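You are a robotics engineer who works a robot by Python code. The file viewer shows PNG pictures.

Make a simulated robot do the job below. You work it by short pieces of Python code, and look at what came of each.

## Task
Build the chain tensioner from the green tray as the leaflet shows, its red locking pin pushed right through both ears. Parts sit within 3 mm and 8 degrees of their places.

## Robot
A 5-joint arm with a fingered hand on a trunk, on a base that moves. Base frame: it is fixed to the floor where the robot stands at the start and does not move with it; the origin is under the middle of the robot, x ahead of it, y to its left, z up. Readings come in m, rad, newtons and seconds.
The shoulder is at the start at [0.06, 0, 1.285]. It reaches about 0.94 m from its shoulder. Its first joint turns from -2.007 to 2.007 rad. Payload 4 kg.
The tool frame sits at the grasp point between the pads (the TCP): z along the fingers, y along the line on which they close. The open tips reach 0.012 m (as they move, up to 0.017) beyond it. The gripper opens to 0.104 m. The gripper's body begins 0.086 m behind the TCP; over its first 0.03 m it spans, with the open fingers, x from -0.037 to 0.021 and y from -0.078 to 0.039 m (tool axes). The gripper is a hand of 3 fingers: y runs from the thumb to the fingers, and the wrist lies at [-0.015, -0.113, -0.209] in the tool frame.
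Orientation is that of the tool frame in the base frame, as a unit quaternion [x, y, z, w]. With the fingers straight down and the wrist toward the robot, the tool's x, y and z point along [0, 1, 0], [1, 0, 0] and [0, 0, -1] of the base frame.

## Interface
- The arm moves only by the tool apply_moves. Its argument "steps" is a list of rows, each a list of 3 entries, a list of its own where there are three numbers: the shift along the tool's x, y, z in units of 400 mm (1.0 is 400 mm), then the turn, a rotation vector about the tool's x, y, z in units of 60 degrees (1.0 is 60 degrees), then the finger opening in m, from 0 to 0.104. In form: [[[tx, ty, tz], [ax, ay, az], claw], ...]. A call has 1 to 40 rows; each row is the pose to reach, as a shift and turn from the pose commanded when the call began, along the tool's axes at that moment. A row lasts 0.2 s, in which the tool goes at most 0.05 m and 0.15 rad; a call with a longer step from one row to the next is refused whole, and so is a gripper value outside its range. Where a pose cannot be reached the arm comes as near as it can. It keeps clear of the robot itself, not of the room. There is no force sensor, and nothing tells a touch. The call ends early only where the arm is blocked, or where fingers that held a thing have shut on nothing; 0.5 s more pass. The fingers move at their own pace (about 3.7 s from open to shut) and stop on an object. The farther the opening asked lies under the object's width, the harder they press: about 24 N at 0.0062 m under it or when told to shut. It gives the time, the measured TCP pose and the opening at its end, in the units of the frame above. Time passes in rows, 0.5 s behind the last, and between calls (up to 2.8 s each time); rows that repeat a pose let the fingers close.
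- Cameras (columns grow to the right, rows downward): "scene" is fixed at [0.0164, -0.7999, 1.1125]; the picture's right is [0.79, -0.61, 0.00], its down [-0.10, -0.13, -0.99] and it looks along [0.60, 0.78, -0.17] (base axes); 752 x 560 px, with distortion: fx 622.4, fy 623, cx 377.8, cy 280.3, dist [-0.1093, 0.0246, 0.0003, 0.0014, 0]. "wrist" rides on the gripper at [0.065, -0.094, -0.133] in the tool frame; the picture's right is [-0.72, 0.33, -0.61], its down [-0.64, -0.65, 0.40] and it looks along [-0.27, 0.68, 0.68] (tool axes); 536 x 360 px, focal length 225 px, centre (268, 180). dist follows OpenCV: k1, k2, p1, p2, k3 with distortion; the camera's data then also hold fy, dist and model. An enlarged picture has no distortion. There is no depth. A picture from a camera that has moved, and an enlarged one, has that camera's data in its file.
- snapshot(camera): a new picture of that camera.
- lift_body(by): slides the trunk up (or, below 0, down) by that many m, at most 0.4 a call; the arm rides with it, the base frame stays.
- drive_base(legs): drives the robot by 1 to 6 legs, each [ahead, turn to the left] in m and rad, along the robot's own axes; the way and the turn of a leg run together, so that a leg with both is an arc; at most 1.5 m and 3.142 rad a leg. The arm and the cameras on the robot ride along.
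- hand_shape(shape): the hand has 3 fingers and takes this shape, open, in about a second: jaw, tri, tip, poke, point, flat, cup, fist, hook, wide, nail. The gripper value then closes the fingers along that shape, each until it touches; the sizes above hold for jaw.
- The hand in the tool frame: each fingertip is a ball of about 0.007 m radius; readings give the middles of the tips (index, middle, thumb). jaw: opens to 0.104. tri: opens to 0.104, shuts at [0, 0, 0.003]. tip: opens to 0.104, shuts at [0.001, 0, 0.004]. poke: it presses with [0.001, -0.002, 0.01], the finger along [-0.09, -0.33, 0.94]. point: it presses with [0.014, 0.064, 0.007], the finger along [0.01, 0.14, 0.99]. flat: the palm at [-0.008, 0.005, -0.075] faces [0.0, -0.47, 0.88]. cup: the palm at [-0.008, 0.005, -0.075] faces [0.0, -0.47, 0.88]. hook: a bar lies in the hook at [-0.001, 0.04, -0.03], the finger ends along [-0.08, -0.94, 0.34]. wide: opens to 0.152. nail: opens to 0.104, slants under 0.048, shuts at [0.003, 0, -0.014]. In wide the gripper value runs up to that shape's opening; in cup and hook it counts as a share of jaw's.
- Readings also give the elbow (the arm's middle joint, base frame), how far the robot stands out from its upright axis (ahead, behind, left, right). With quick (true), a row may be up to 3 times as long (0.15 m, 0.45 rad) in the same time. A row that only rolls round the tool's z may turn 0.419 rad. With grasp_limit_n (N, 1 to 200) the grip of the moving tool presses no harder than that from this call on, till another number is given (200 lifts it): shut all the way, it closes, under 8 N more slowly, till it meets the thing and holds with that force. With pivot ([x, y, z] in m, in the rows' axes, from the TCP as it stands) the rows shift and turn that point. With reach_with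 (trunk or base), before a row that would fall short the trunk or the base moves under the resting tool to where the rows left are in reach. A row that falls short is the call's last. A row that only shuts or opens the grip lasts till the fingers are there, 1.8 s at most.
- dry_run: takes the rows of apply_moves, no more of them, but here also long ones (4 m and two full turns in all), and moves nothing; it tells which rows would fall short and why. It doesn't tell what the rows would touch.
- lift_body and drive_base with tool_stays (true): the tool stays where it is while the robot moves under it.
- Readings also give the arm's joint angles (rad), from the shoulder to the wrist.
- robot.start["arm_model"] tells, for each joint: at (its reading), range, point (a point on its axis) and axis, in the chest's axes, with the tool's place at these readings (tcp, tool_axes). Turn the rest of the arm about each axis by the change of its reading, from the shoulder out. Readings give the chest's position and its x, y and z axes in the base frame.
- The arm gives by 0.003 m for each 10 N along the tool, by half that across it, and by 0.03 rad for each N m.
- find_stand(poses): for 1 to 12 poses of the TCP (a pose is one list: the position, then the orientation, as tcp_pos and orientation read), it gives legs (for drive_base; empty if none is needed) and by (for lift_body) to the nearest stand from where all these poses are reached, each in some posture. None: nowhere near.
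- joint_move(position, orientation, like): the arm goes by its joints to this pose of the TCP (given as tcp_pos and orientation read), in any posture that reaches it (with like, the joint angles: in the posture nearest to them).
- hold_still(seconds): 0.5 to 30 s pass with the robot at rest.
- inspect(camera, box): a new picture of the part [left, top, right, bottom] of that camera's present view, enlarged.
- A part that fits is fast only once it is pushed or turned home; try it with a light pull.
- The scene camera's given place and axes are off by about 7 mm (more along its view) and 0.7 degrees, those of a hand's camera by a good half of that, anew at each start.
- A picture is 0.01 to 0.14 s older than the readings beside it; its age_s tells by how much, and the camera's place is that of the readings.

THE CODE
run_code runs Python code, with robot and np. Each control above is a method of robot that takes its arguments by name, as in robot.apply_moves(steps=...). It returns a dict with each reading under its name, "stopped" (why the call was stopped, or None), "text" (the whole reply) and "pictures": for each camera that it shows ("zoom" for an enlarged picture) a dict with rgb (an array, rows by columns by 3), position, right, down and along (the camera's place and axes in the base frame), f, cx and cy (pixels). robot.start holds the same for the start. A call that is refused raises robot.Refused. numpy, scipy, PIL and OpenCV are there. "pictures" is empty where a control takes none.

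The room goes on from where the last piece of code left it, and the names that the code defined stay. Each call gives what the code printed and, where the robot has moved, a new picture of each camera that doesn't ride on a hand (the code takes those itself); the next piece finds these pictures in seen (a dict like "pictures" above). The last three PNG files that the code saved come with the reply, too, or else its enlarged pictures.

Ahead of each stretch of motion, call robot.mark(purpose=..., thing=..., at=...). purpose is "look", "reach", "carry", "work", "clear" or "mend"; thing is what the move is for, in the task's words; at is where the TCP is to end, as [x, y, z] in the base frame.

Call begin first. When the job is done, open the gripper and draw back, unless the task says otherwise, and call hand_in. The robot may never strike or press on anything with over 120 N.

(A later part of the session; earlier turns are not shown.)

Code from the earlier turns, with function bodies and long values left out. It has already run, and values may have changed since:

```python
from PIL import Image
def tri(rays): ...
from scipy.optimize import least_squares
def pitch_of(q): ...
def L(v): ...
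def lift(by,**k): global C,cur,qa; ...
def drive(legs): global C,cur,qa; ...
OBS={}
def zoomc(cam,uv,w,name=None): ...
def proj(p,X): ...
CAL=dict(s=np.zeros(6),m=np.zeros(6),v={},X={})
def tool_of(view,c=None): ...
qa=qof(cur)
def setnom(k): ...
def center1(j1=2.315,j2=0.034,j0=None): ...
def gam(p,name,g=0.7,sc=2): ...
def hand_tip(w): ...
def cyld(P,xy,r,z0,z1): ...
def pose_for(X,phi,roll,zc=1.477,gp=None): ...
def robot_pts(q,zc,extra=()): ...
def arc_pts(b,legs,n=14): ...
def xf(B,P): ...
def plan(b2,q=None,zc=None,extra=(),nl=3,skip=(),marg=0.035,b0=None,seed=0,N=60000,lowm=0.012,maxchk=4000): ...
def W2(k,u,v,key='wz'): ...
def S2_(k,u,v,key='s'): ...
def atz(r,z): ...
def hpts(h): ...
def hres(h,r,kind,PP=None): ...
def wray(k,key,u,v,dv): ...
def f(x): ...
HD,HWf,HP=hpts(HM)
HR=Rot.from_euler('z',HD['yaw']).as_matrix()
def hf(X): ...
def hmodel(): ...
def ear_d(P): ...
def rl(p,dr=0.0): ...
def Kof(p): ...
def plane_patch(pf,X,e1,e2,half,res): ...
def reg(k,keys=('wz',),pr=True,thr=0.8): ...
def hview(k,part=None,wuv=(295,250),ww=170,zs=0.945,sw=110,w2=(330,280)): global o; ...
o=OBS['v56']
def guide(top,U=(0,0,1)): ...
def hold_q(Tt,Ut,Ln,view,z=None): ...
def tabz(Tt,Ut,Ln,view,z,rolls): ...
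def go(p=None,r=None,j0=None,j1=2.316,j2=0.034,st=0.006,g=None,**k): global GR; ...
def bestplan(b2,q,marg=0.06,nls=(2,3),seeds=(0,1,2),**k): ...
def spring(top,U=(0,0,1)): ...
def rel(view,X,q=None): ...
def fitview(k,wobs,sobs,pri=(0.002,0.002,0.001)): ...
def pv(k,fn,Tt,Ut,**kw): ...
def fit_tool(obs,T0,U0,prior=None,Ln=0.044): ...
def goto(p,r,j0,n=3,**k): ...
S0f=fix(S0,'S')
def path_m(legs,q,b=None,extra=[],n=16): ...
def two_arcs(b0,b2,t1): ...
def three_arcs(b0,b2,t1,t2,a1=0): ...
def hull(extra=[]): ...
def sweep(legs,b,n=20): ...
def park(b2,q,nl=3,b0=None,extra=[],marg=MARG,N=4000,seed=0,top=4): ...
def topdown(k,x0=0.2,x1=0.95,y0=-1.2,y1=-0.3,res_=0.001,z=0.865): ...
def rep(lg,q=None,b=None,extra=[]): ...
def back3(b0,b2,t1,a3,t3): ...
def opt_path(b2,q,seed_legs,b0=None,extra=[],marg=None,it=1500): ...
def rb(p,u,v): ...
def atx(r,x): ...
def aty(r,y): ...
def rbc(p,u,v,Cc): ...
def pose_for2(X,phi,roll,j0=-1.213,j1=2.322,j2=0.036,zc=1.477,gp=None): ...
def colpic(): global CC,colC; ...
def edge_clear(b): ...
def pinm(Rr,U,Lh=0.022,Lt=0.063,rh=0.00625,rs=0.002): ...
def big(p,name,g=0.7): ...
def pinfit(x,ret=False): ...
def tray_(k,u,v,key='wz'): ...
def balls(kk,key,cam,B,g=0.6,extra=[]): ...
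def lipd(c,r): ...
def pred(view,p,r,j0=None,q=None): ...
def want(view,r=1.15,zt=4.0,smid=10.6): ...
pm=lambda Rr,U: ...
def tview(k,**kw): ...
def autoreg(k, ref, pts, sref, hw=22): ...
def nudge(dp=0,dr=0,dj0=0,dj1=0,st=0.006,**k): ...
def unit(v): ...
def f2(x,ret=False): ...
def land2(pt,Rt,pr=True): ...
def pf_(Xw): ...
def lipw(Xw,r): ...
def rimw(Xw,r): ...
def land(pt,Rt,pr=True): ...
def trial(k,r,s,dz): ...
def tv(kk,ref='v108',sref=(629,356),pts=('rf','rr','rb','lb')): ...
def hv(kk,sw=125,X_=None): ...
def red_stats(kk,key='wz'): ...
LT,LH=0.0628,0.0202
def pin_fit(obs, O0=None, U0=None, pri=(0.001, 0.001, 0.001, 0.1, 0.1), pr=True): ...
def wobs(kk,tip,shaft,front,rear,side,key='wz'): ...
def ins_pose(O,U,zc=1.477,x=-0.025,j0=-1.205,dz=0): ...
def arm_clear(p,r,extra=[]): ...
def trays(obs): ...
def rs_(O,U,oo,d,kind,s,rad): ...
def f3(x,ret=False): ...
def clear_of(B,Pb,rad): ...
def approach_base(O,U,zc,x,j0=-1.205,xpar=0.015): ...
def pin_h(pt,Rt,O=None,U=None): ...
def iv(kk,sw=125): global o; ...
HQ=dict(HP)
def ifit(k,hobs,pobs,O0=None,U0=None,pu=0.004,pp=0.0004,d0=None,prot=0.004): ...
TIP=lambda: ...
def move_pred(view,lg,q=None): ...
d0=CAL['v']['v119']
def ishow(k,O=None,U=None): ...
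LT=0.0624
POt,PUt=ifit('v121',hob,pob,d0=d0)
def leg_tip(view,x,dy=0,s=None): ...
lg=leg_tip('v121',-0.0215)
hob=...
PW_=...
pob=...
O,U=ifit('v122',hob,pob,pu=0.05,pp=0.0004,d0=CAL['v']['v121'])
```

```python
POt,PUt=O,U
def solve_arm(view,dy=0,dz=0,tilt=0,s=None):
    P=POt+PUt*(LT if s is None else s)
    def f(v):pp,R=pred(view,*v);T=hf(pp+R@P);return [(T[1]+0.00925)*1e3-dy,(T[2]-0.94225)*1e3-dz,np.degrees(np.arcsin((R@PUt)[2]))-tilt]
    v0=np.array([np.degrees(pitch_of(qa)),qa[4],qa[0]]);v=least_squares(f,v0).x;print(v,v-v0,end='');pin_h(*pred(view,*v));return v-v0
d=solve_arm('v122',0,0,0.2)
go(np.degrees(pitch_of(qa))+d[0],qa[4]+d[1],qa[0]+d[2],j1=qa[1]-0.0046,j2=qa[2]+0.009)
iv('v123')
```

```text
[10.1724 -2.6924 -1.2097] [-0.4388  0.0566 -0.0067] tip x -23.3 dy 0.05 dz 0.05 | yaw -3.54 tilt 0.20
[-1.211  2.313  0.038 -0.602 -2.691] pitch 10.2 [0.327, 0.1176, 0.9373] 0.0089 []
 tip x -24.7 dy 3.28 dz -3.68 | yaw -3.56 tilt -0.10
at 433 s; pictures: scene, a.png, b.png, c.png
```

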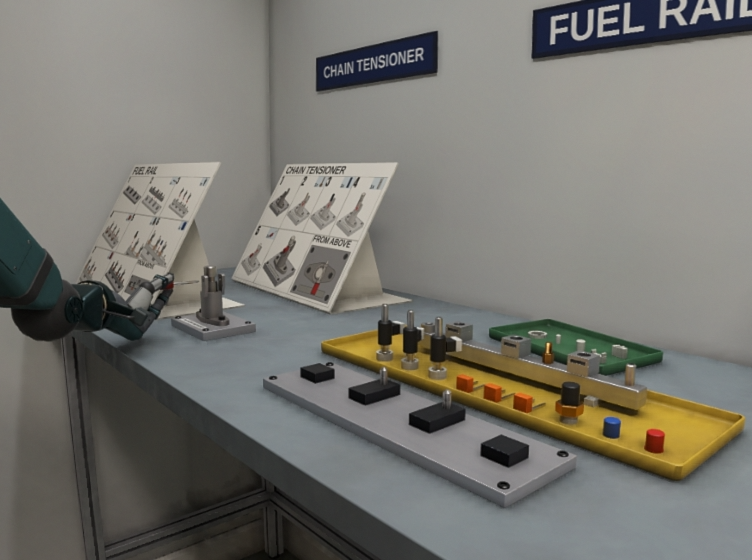

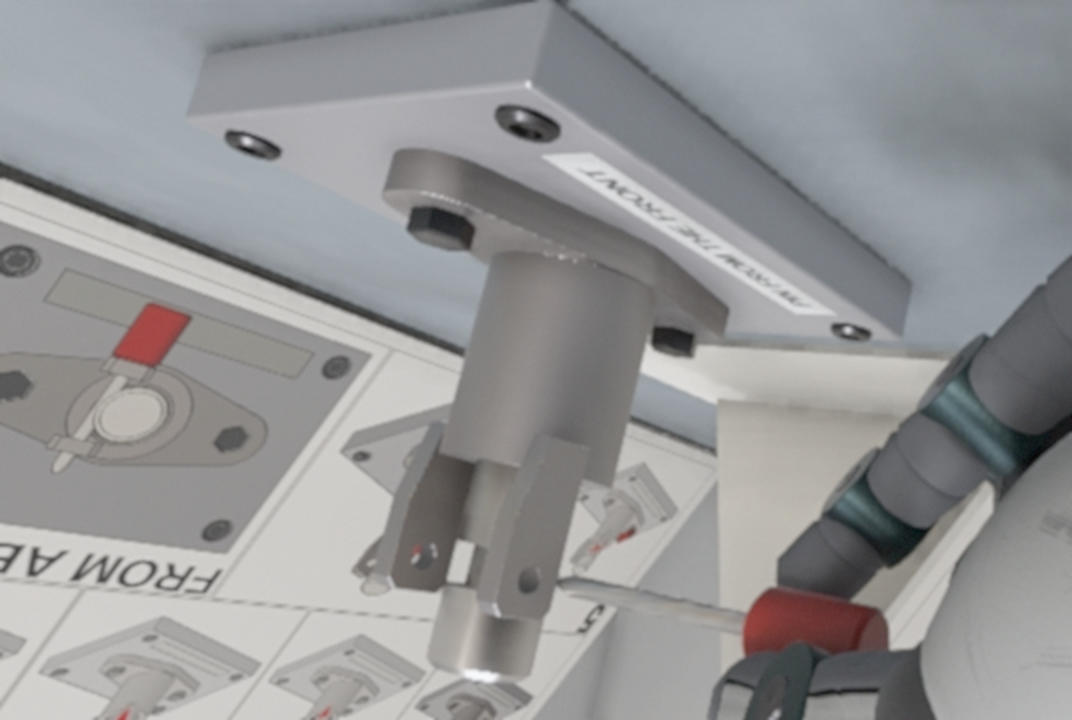

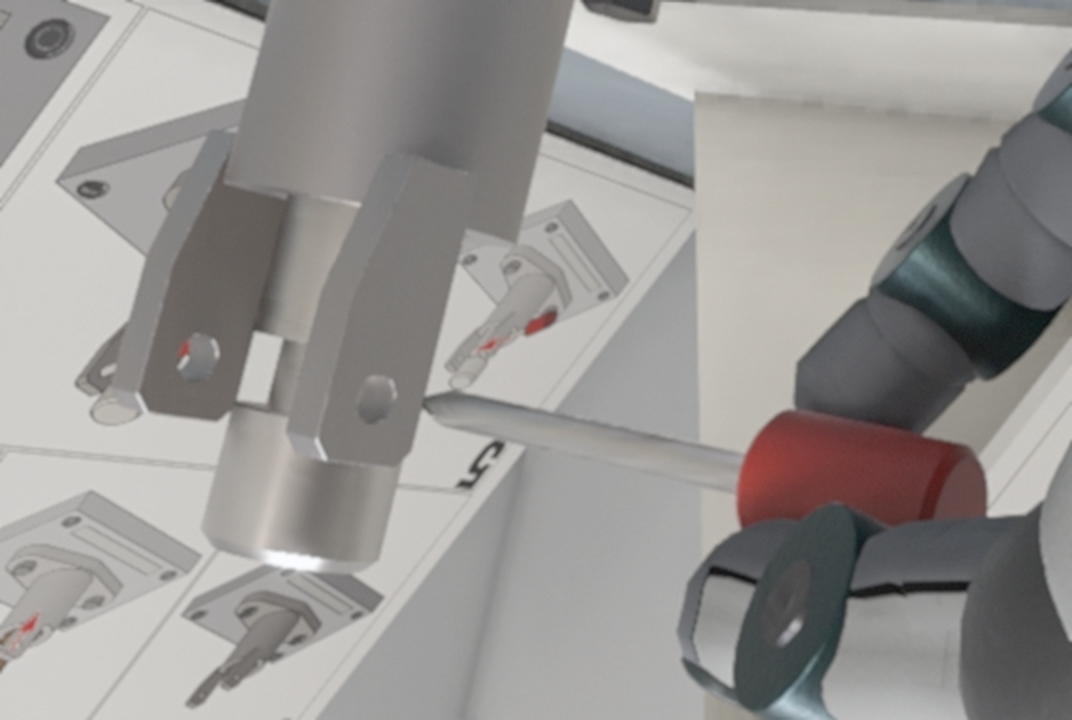

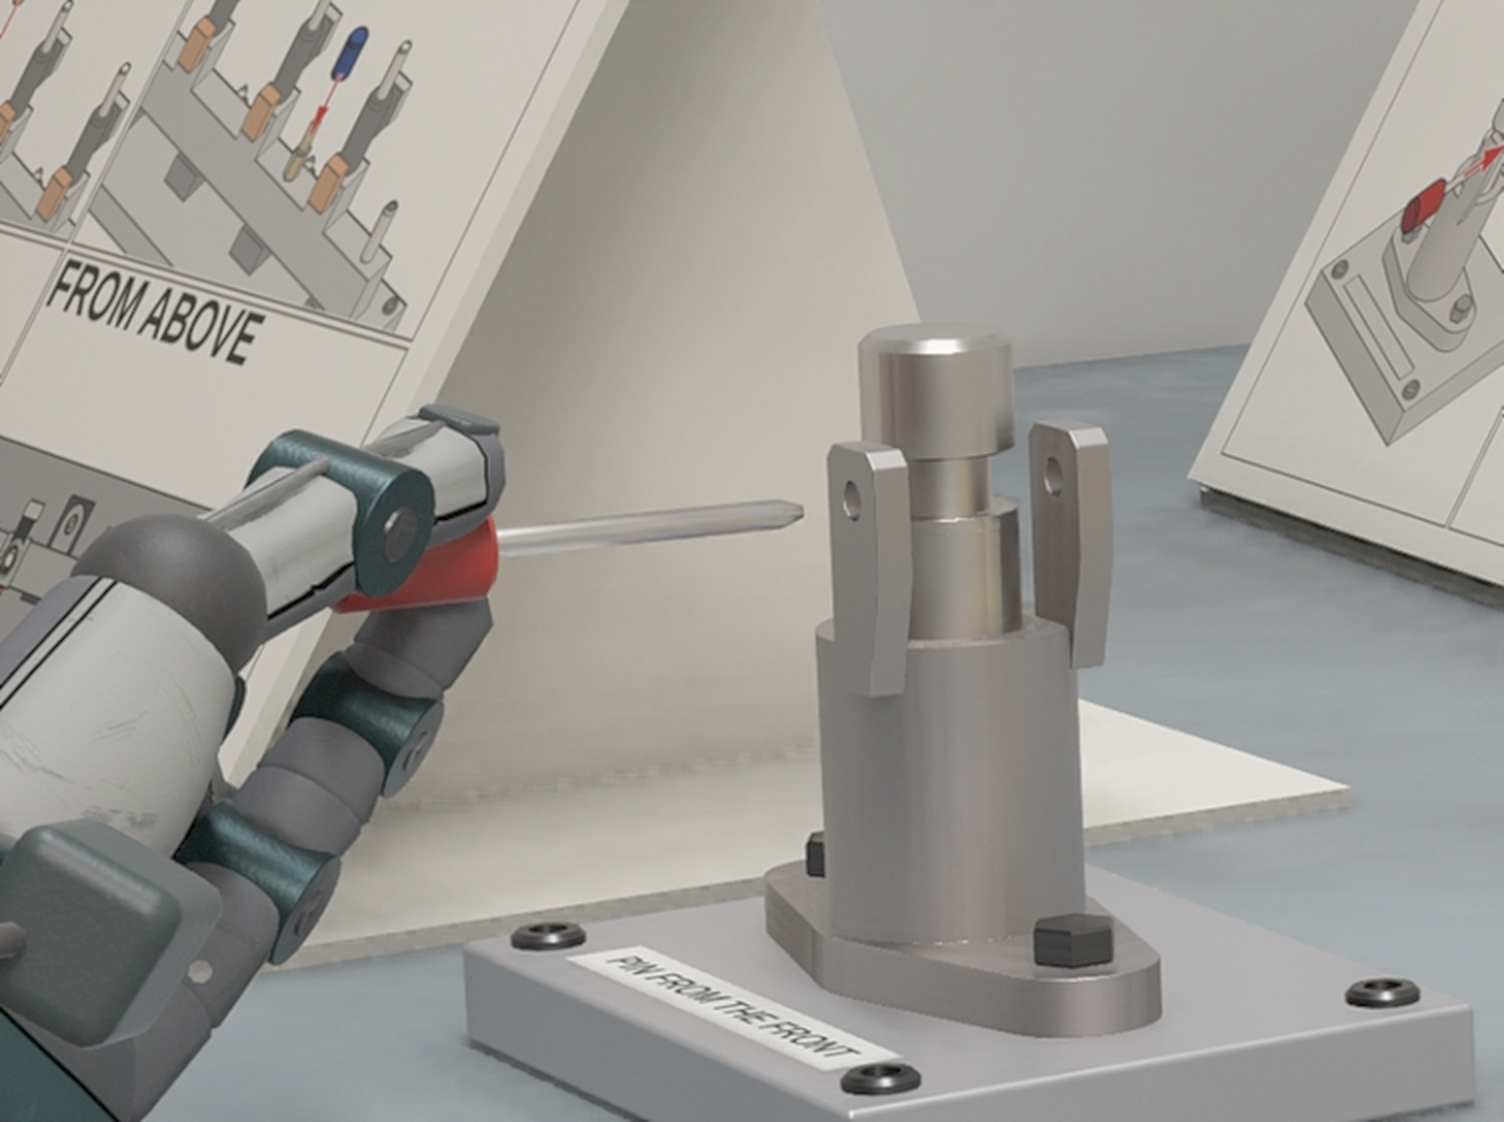

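```python
hob=[('FR','w2',527.5,124.5),('RR','w2',252.5,145),('FL','w2',851,331.5),('h1','wz',376.5,398),('h2','wz',198.5,357),('ebr','wz',416,156)]
pob=PW_+[('s',802,511.5,'c',LT,0),('s',520,527,'s',0,.002),('s',520,557,'s',0,.002),('s',770,500,'s',0,.002),('s',770,530,'s',0,.002),('s',410,606,'s',0,.0069),('s',499,550,'r',LH-.001,.0069)]
O,U=ifit('v123',hob,pob,pu=0.004,pp=0.0002,d0=CAL['v']['v122'])
print(hf(tri([W2('v123',425,404.5),S2_('v123',802,511.5)])[0]),hf(tri([W2('v123',376.5,398),S2_('v123',852,500)])[0]),hf(tri([W2('v123',198.5,357),S2_('v123',1053.5,477)])[0]))
print(hf(tri([W2('v122',425,404.5),S2_('v122',829,497)])[0]),hf(tri([W2('v122',415,383),S2_('v122',852,500)])[0]))
big(o['w3'],'a.png',0.8)
z=zoomc('scene',proj(S0f,HWf(-0.012,-0.0093,0.942)),40);big(z,'b.png',0.8)
```

```text
res [-0.16  0.11 -0.11 -0.05  0.08 -0.01  0.04 -0.01  0.05 -0.07  0.06 -0.03  0.06 -0.07  0.21 -0.14  0.1  -0.18  0.31 -0.25 -0.17  0.18  0.21  0.08  0.15 -0.03
 -0.08 -0.17 -0.03  0.1   0.47 -0.31  0.04 -0.13 -0.02 -0.26  0.39]
dv [ 0.0016 -0.0025  0.0029  0.005  -0.0014  0.0008] dpin [-0.     -0.0001 -0.0001 -0.0015  0.0012] sd [0.0001 0.0002 0.0001 0.0015 0.0011 0.0017 0.0001 0.0001 0.0001 0.0022 0.002 ]
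 tip x -23.4 dy 0.71 dz -0.72 | yaw -3.40 tilt -0.03
[-0.0243 -0.0097  0.9417] [-0.017  -0.0093  0.9423] [ 0.0118 -0.0094  0.9423]
[-0.0217 -0.0122  0.9438] [-0.0171 -0.0096  0.9422]
at 433 s; pictures: a.png, b.png
```

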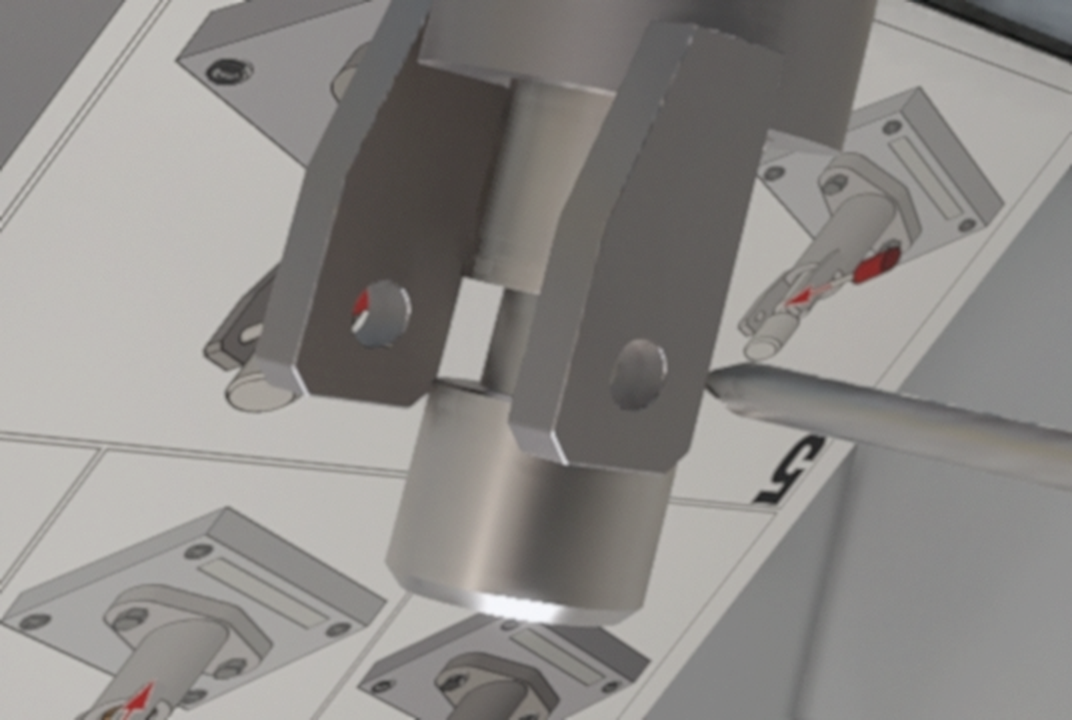

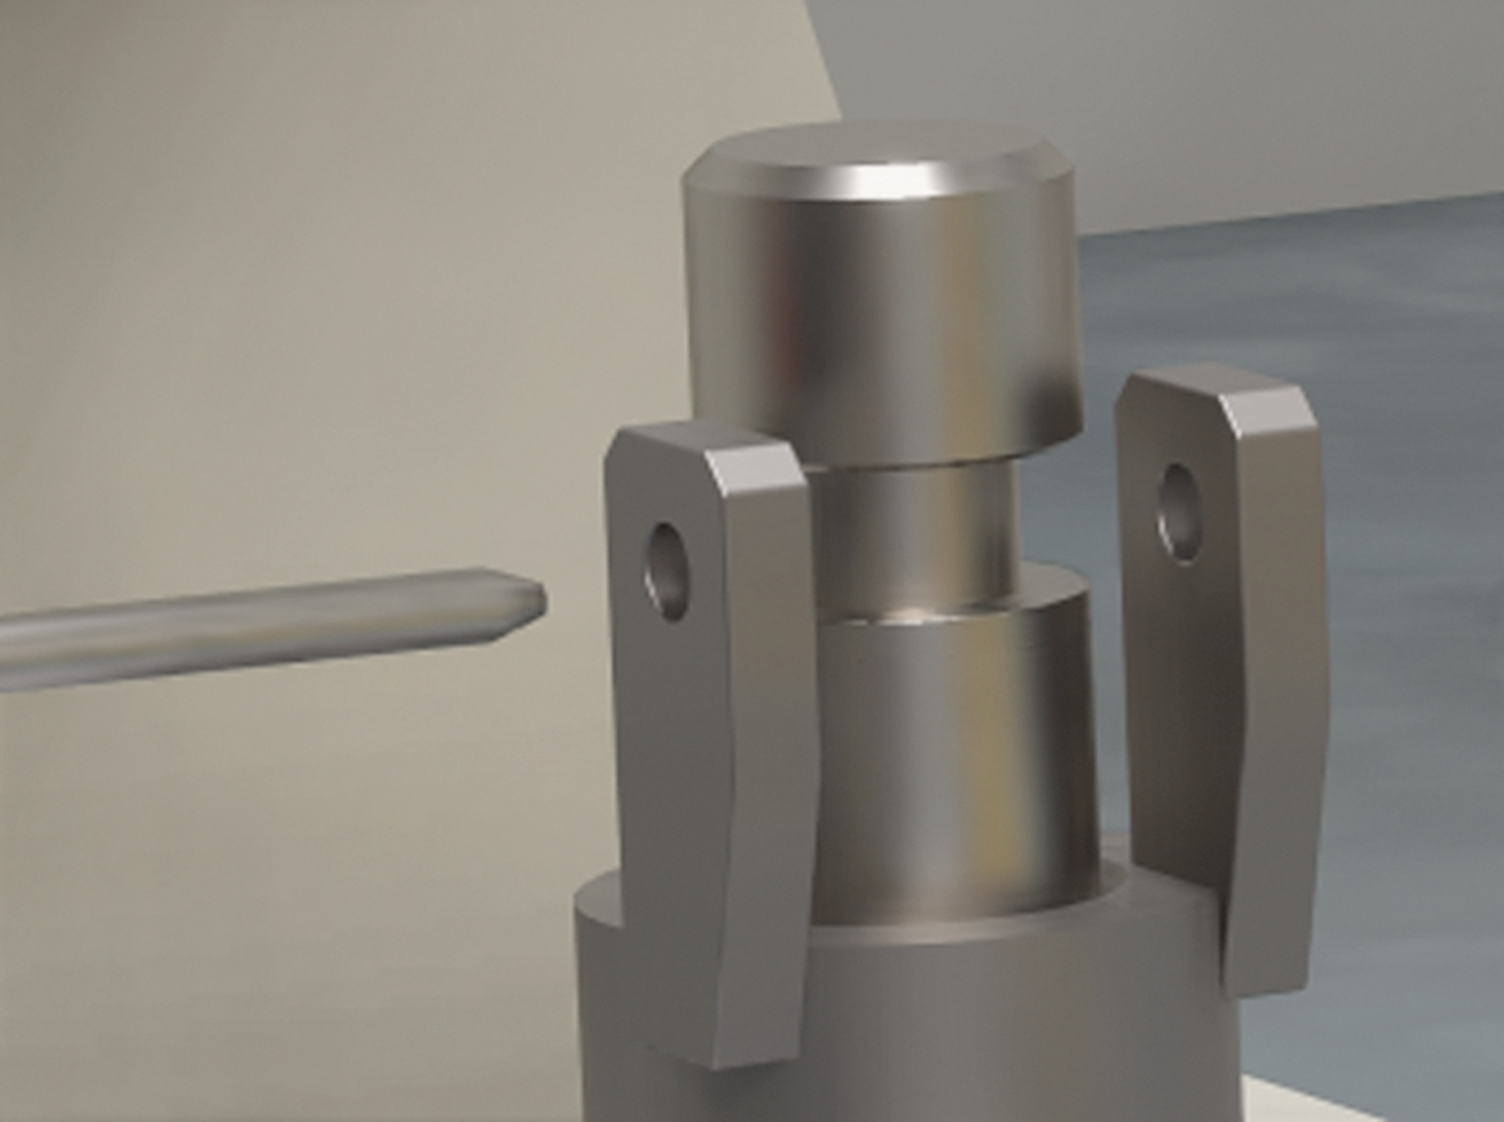

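```python
POt,PUt=O,U
robot.mark(purpose='work',thing='red locking pin',at=L(move_pred('v123',leg_tip('v123',0.0253))[0]))
lg=leg_tip('v123',-0.0170,0.0004)
drive([lg]);iv('v124');big(o['w3'],'a.png',0.8);big(o['w2'],'b.png',0.6)
```

```text
[0.0828 0.0557] tip x 25.3 dy 0.05 dz -0.72 | yaw -0.22 tilt -0.03
[0.0109 0.0073] tip x -17.0 dy 0.45 dz -0.72 | yaw -2.99 tilt -0.03
drive [-0.2684, -0.3555, -0.429] [-1.21   2.313  0.042 -0.604 -2.693] [0.3332, 0.1164, 0.9373] [] dt 1.1
 tip x -18.1 dy 2.49 dz -4.78 | yaw -3.04 tilt -0.15
at 434 s; pictures: scene, c.png, a.png, b.png
```

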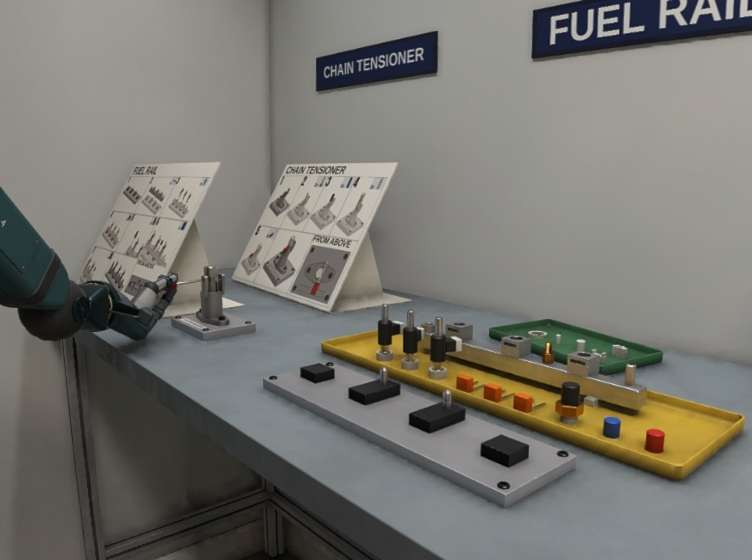

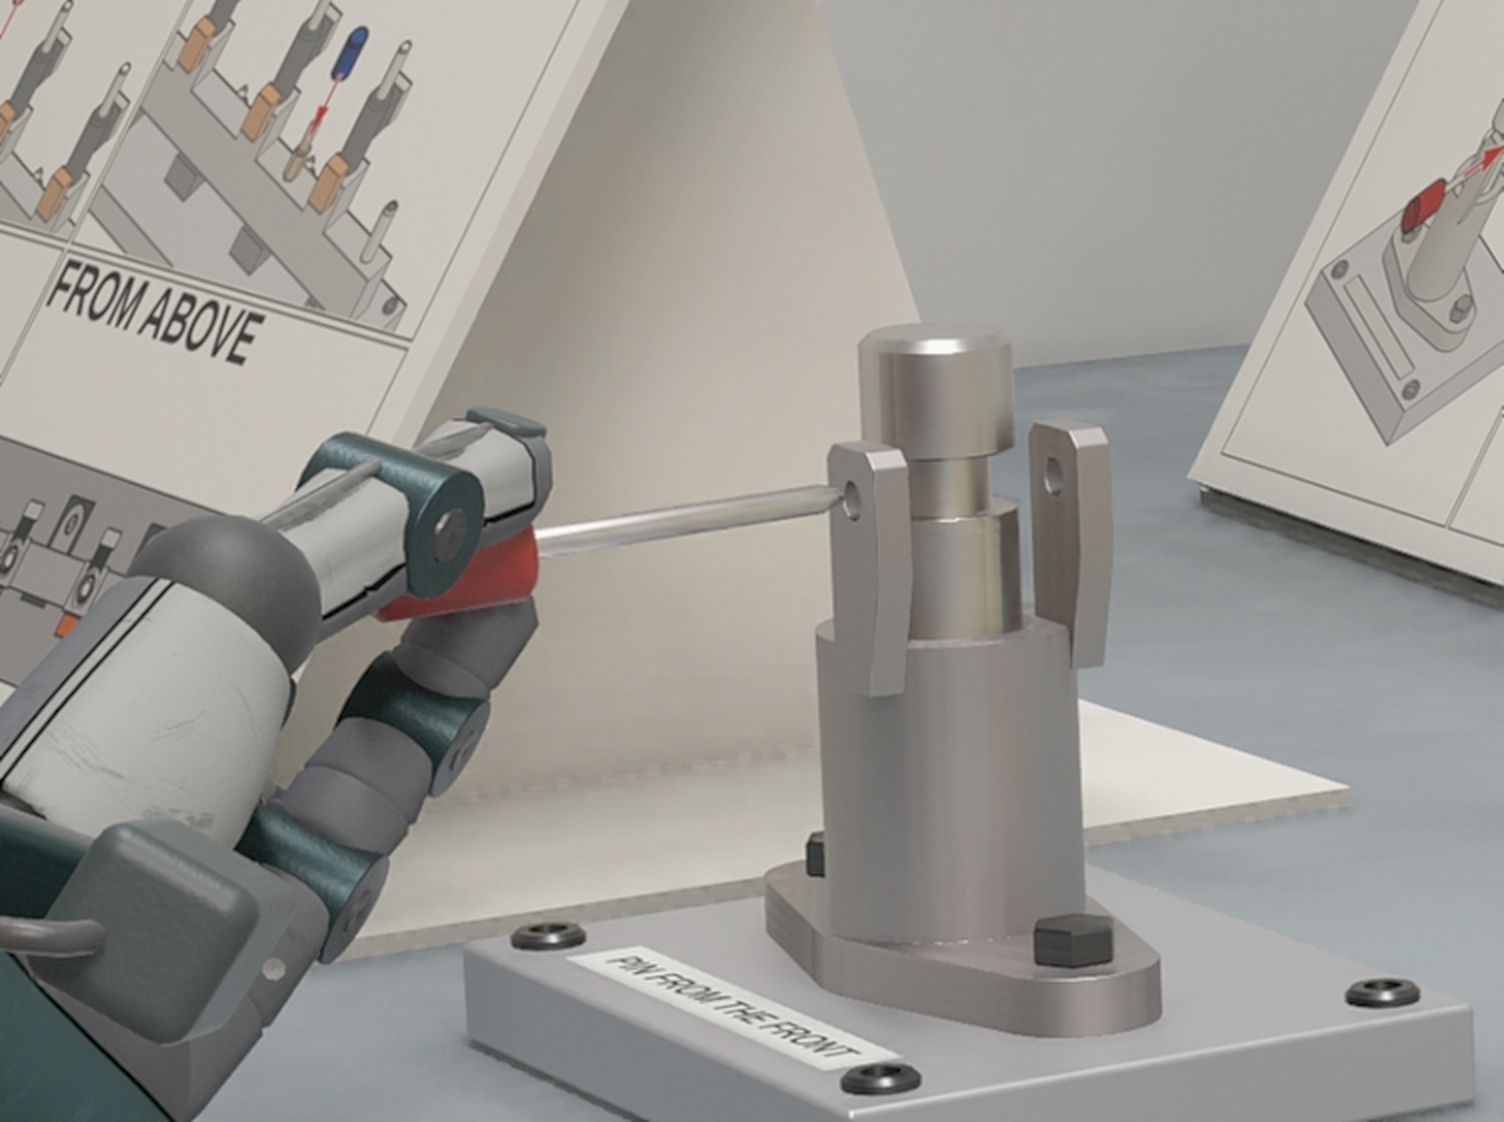

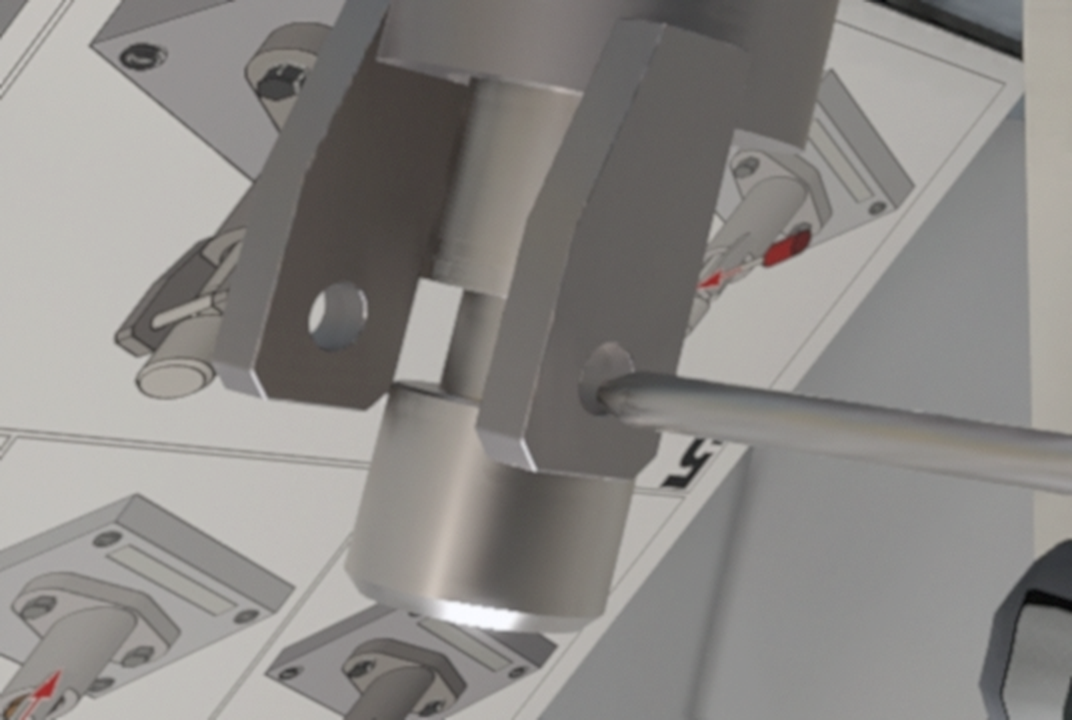

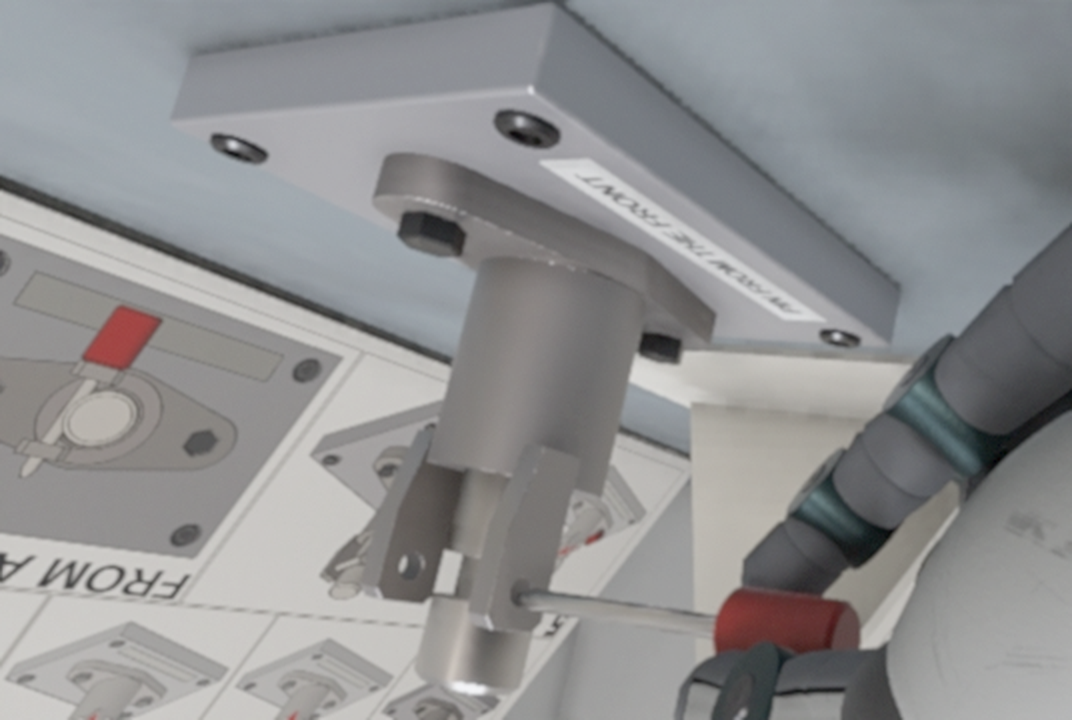

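```python
print(HQ.keys(), {k:hf(v).round(4) for k,v in HQ.items()})
print(OBS['v124'].keys())
big(OBS['v124']['w3'],'a.png',0.6);big(OBS['v124']['wz'],'b.png',0.6);big(OBS['v124']['s'],'c.png',0.6)
```

```text
dict_keys(['FL', 'FR', 'RR', 'RL', 'h1', 'h2', 'bR', 'bL', 'ebr', 'ebl', 'ek', 'ebr_i', 'e2br', 'e2br_o']) {'FL': array([-0.036 ,  0.0509,  0.8752]), 'FR': array([-0.036 , -0.0509,  0.8752]), 'RR': array([ 0.036 , -0.0509,  0.8752]), 'RL': array([0.036 , 0.0509, 0.8761]), 'h1': array([-0.0169, -0.0093,  0.9422]), 'h2': array([ 0.0121, -0.0093,  0.9422]), 'bR': array([-0.    , -0.0338,  0.887 ]), 'bL': array([0.    , 0.0338, 0.887 ]), 'ebr': array([-0.0169, -0.0119,  0.9165]), 'ebl': array([-0.0169, -0.0024,  0.9165]), 'ek': array([-0.0169, -0.016 ,  0.9325]), 'ebr_i': array([-0.0121, -0.0119,  0.9165]), 'e2br': array([ 0.0121, -0.0119,  0.9165]), 'e2br_o': array([ 0.0169, -0.0119,  0.9165])}
dict_keys(['r', 'w', 'wz', 's', 'raw', 'nom', 'w2', 'w3'])
at 434 s; pictures: a.png, b.png, c.png
```

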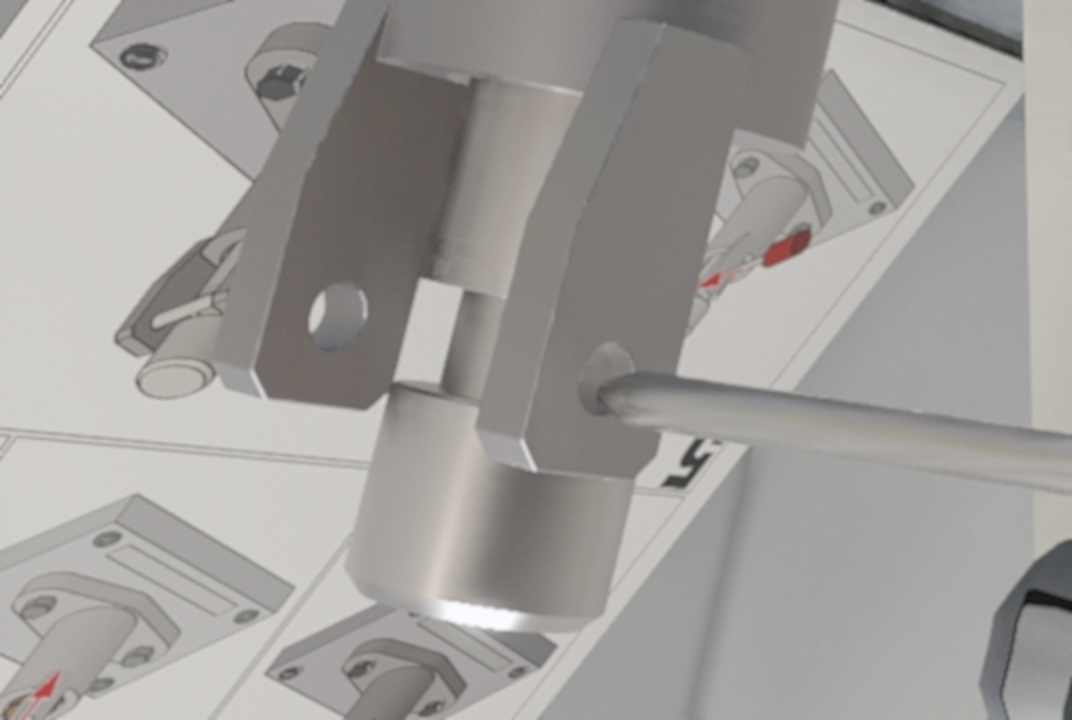

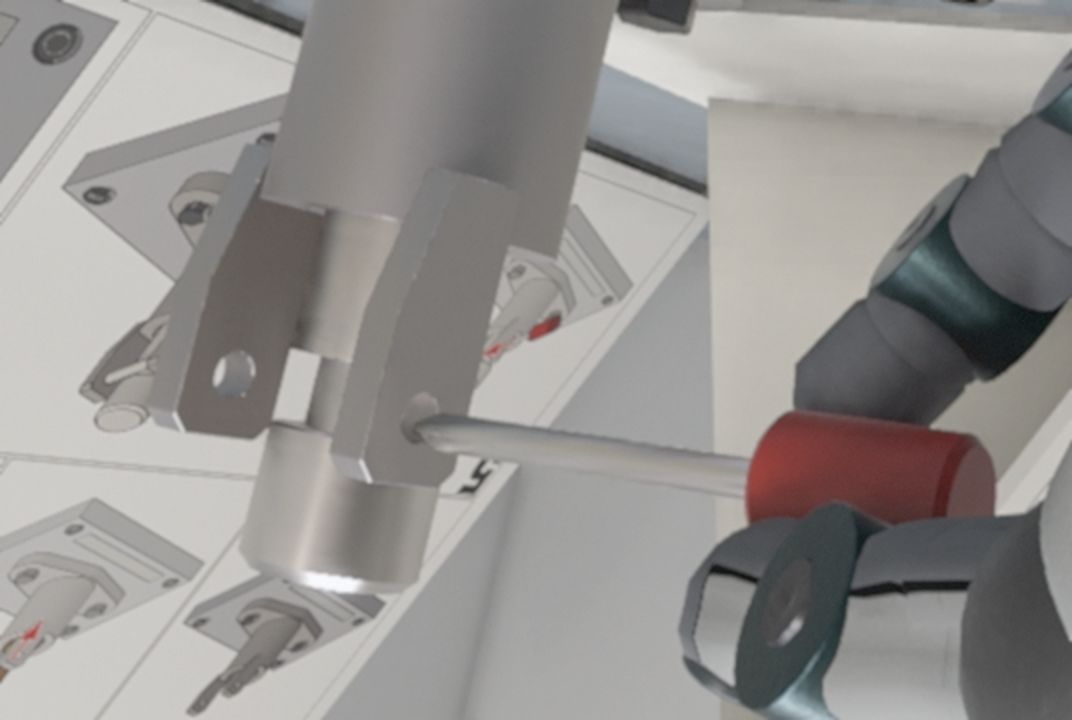

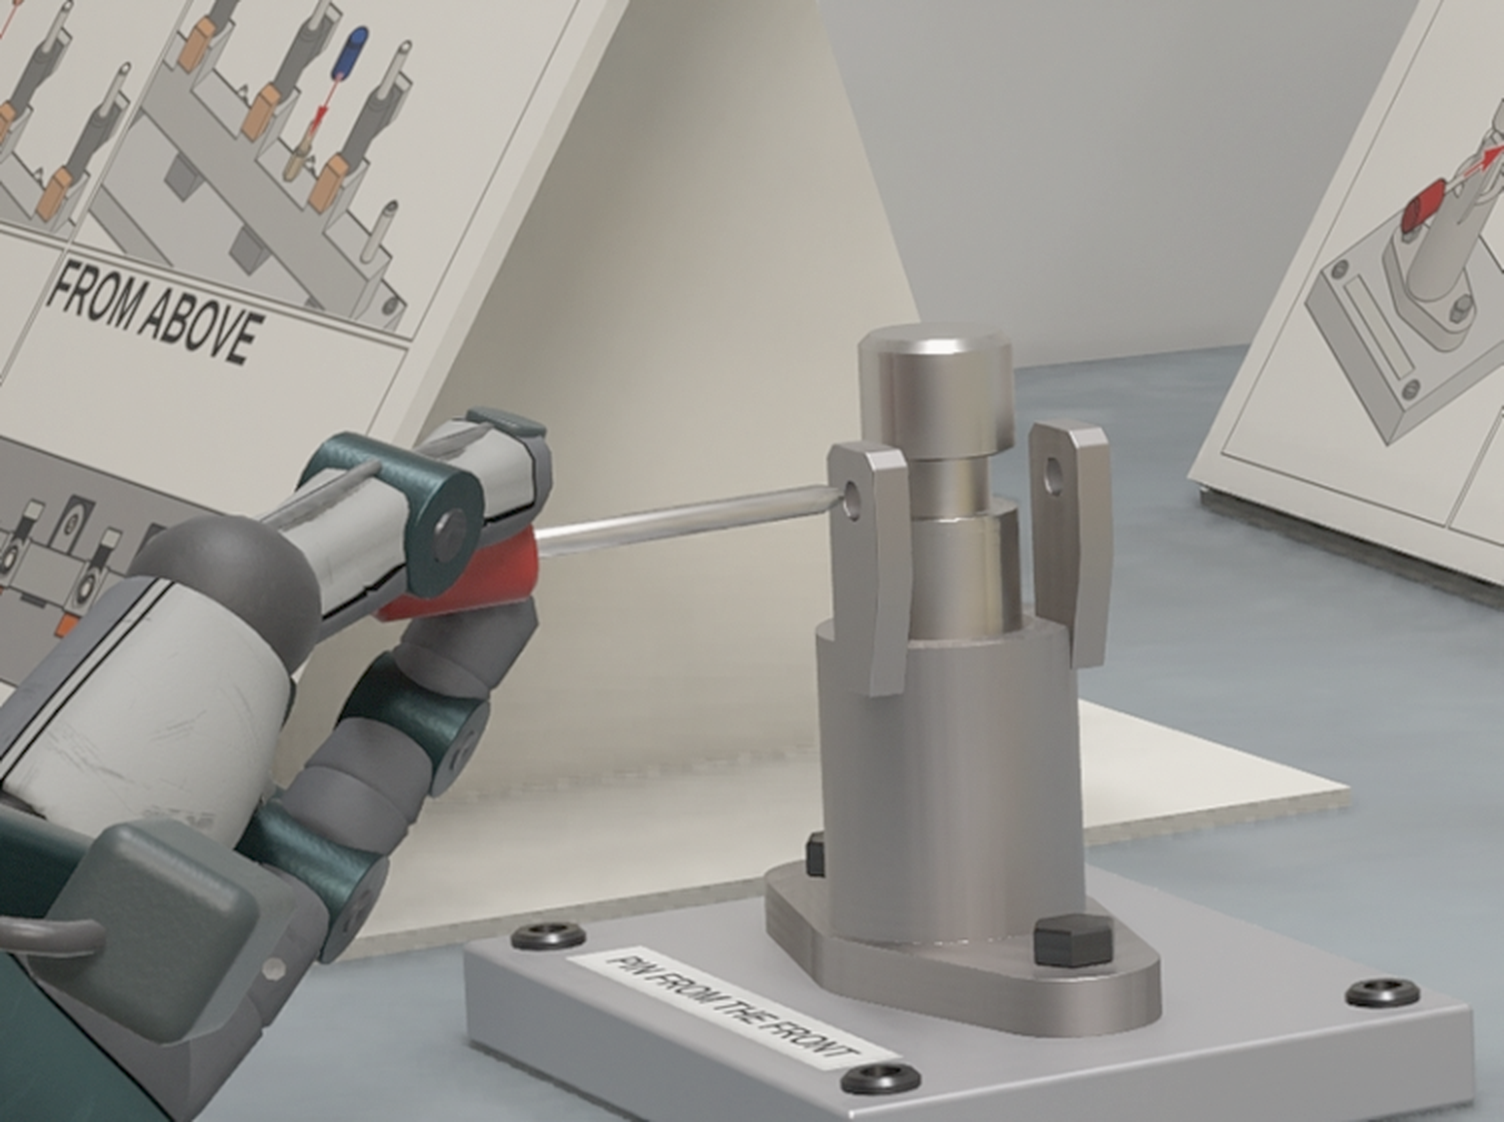

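```python
print(PW_)
hob=[('FR','w2',527,129.5),('RR','w2',239,149),('FL','w2',839,338),('h1','w3',607,379),('h2','w3',338,316),('ebr','w3',664,24)]
pob=[('w3',603,396,'c',LT,0),('w3',680,377,'s',0,0.002),('w3',680,429,'s',0,0.002),('w3',1060,433,'s',0,0.002),('w3',1060,491,'s',0,0.002),
('wz',740,456,'s',0,0.002),('wz',740,496,'s',0,0.002),('wz',805,411,'s',0,0.0069),('wz',955,431,'s',0,0.0069),('wz',747,487,'r',LH,0.0069),
('s',843,495,'c',LT,0),('s',550,528,'s',0,0.002),('s',550,557,'s',0,0.002),('s',810,486,'s',0,0.002),('s',810,516,'s',0,0.002),('s',538,555,'r',LH,0.0069),('s',400,619,'s',0,0.0069),('s',520,602,'s',0,0.0069)]
O,U=ifit('v124',hob,pob,pu=0.05,pp=0.001,d0=CAL['v']['v123'])
pt,Rt=tool_of('v124');print(O+U*0.013,U,hf(pt+Rt@(O+U*0.013)))
ishow('v124',O,U)
```

```text
[('wz', 425, 404.5, 'c', 0.0624, 0), ('wz', 793, 411, 'r', 0.0192, 0.0069), ('wz', 737, 500, 'r', 0.0192, 0.0069), ('wz', 987, 495, 'r', 0, 0.006), ('wz', 520, 402, 's', 0, 0.002), ('wz', 520, 444, 's', 0, 0.002), ('wz', 720, 448, 's', 0, 0.002), ('wz', 720, 490, 's', 0, 0.002)]
res [-0.06 -0.1  -0.31  0.11  0.    0.34  0.08 -0.11 -0.27 -0.2   0.17 -0.25 -0.17  0.16  0.16 -0.08  0.04 -0.3   0.36 -0.28 -0.22 -0.26 -0.35 -0.34 -0.05 -0.21
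 -0.21  0.01 -0.02  0.73 -0.16  0.48  2.27 -0.44 -0.03 -0.27  0.1   2.78 -0.24  0.26]
dv [ 0.0019 -0.0017  0.003   0.0054  0.0002  0.0051] dpin [-0.0015  0.0018  0.001   0.0061 -0.0824] sd [0.0002 0.0002 0.0001 0.0016 0.0013 0.0018 0.0002 0.0002 0.0003 0.0038 0.0032]
 tip x -16.2 dy 0.83 dz 0.89 | yaw -5.75 tilt 3.48
[-0.0024  0.0007  0.0035] [0.5749 0.0137 0.8181] [-0.0653 -0.0035  0.9401]
at 434 s; pictures: b.png, c.png
```

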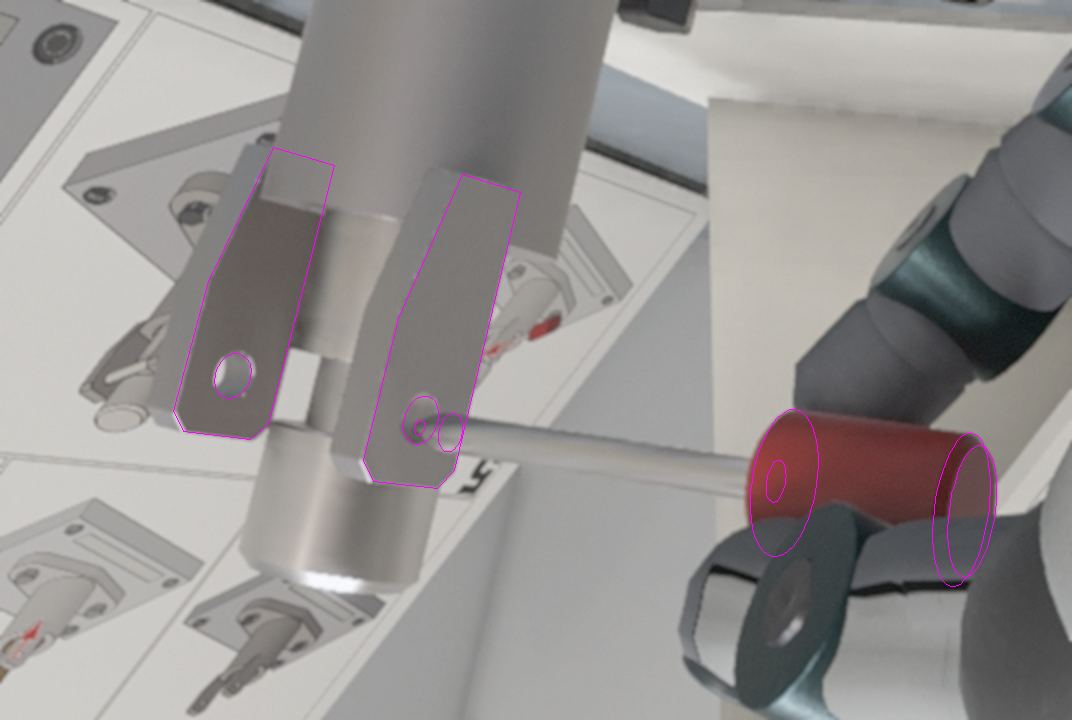

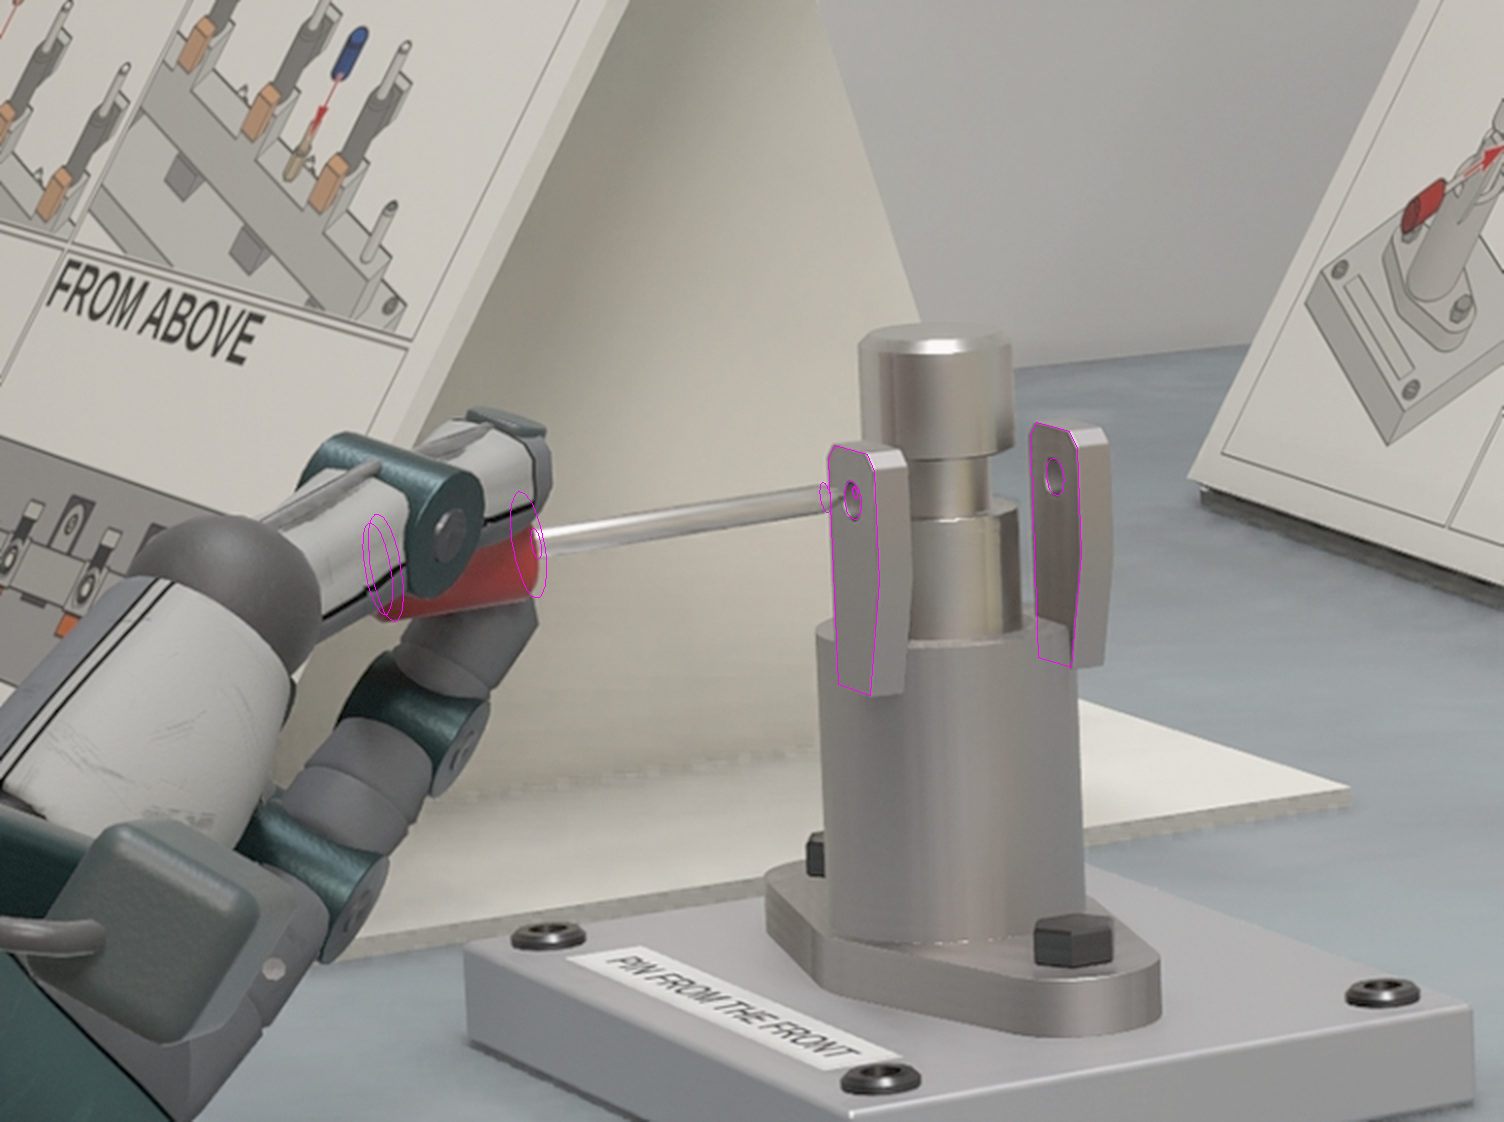

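```python
def crop(p,uv,w,name,g=0.7,sc=8):
    a=p['rgb'];u,v=uv[0]/2,uv[1]/2;l,t=int(u-w/2),int(v-w*0.35);b=a[t:t+int(w*0.7),l:l+w]
    Image.fromarray((255*(b/255.)**g).astype(np.uint8)).resize((b.shape[1]*sc,b.shape[0]*sc),Image.BICUBIC).save(name);print(name,'2x coords = ',2*l,'+u/%g'%(sc/2),2*t,'+v/%g'%(sc/2))
crop(OBS['v124']['s'],(840,500),100,'a.png',0.9,12);crop(OBS['v124']['w3'],(630,395),100,'b.png',0.7,12)
pt,Rt=tool_of('v124')
oo,dd=W2('v124',603,396,'w3');print(hf(oo),unit(dd)@HR);oo,dd=S2_('v124',843,495);print(hf(oo),unit(dd)@HR)
```

```text
a.png 2x coords =  740 +u/6 430 +v/6
b.png 2x coords =  530 +u/6 324 +v/6
[-0.1546 -0.157   0.9337] [0.6814 0.7303 0.048 ]
[-0.4332 -0.8944  1.1101] [ 0.4184  0.8925 -0.1683]
at 434 s; pictures: a.png, b.png
```

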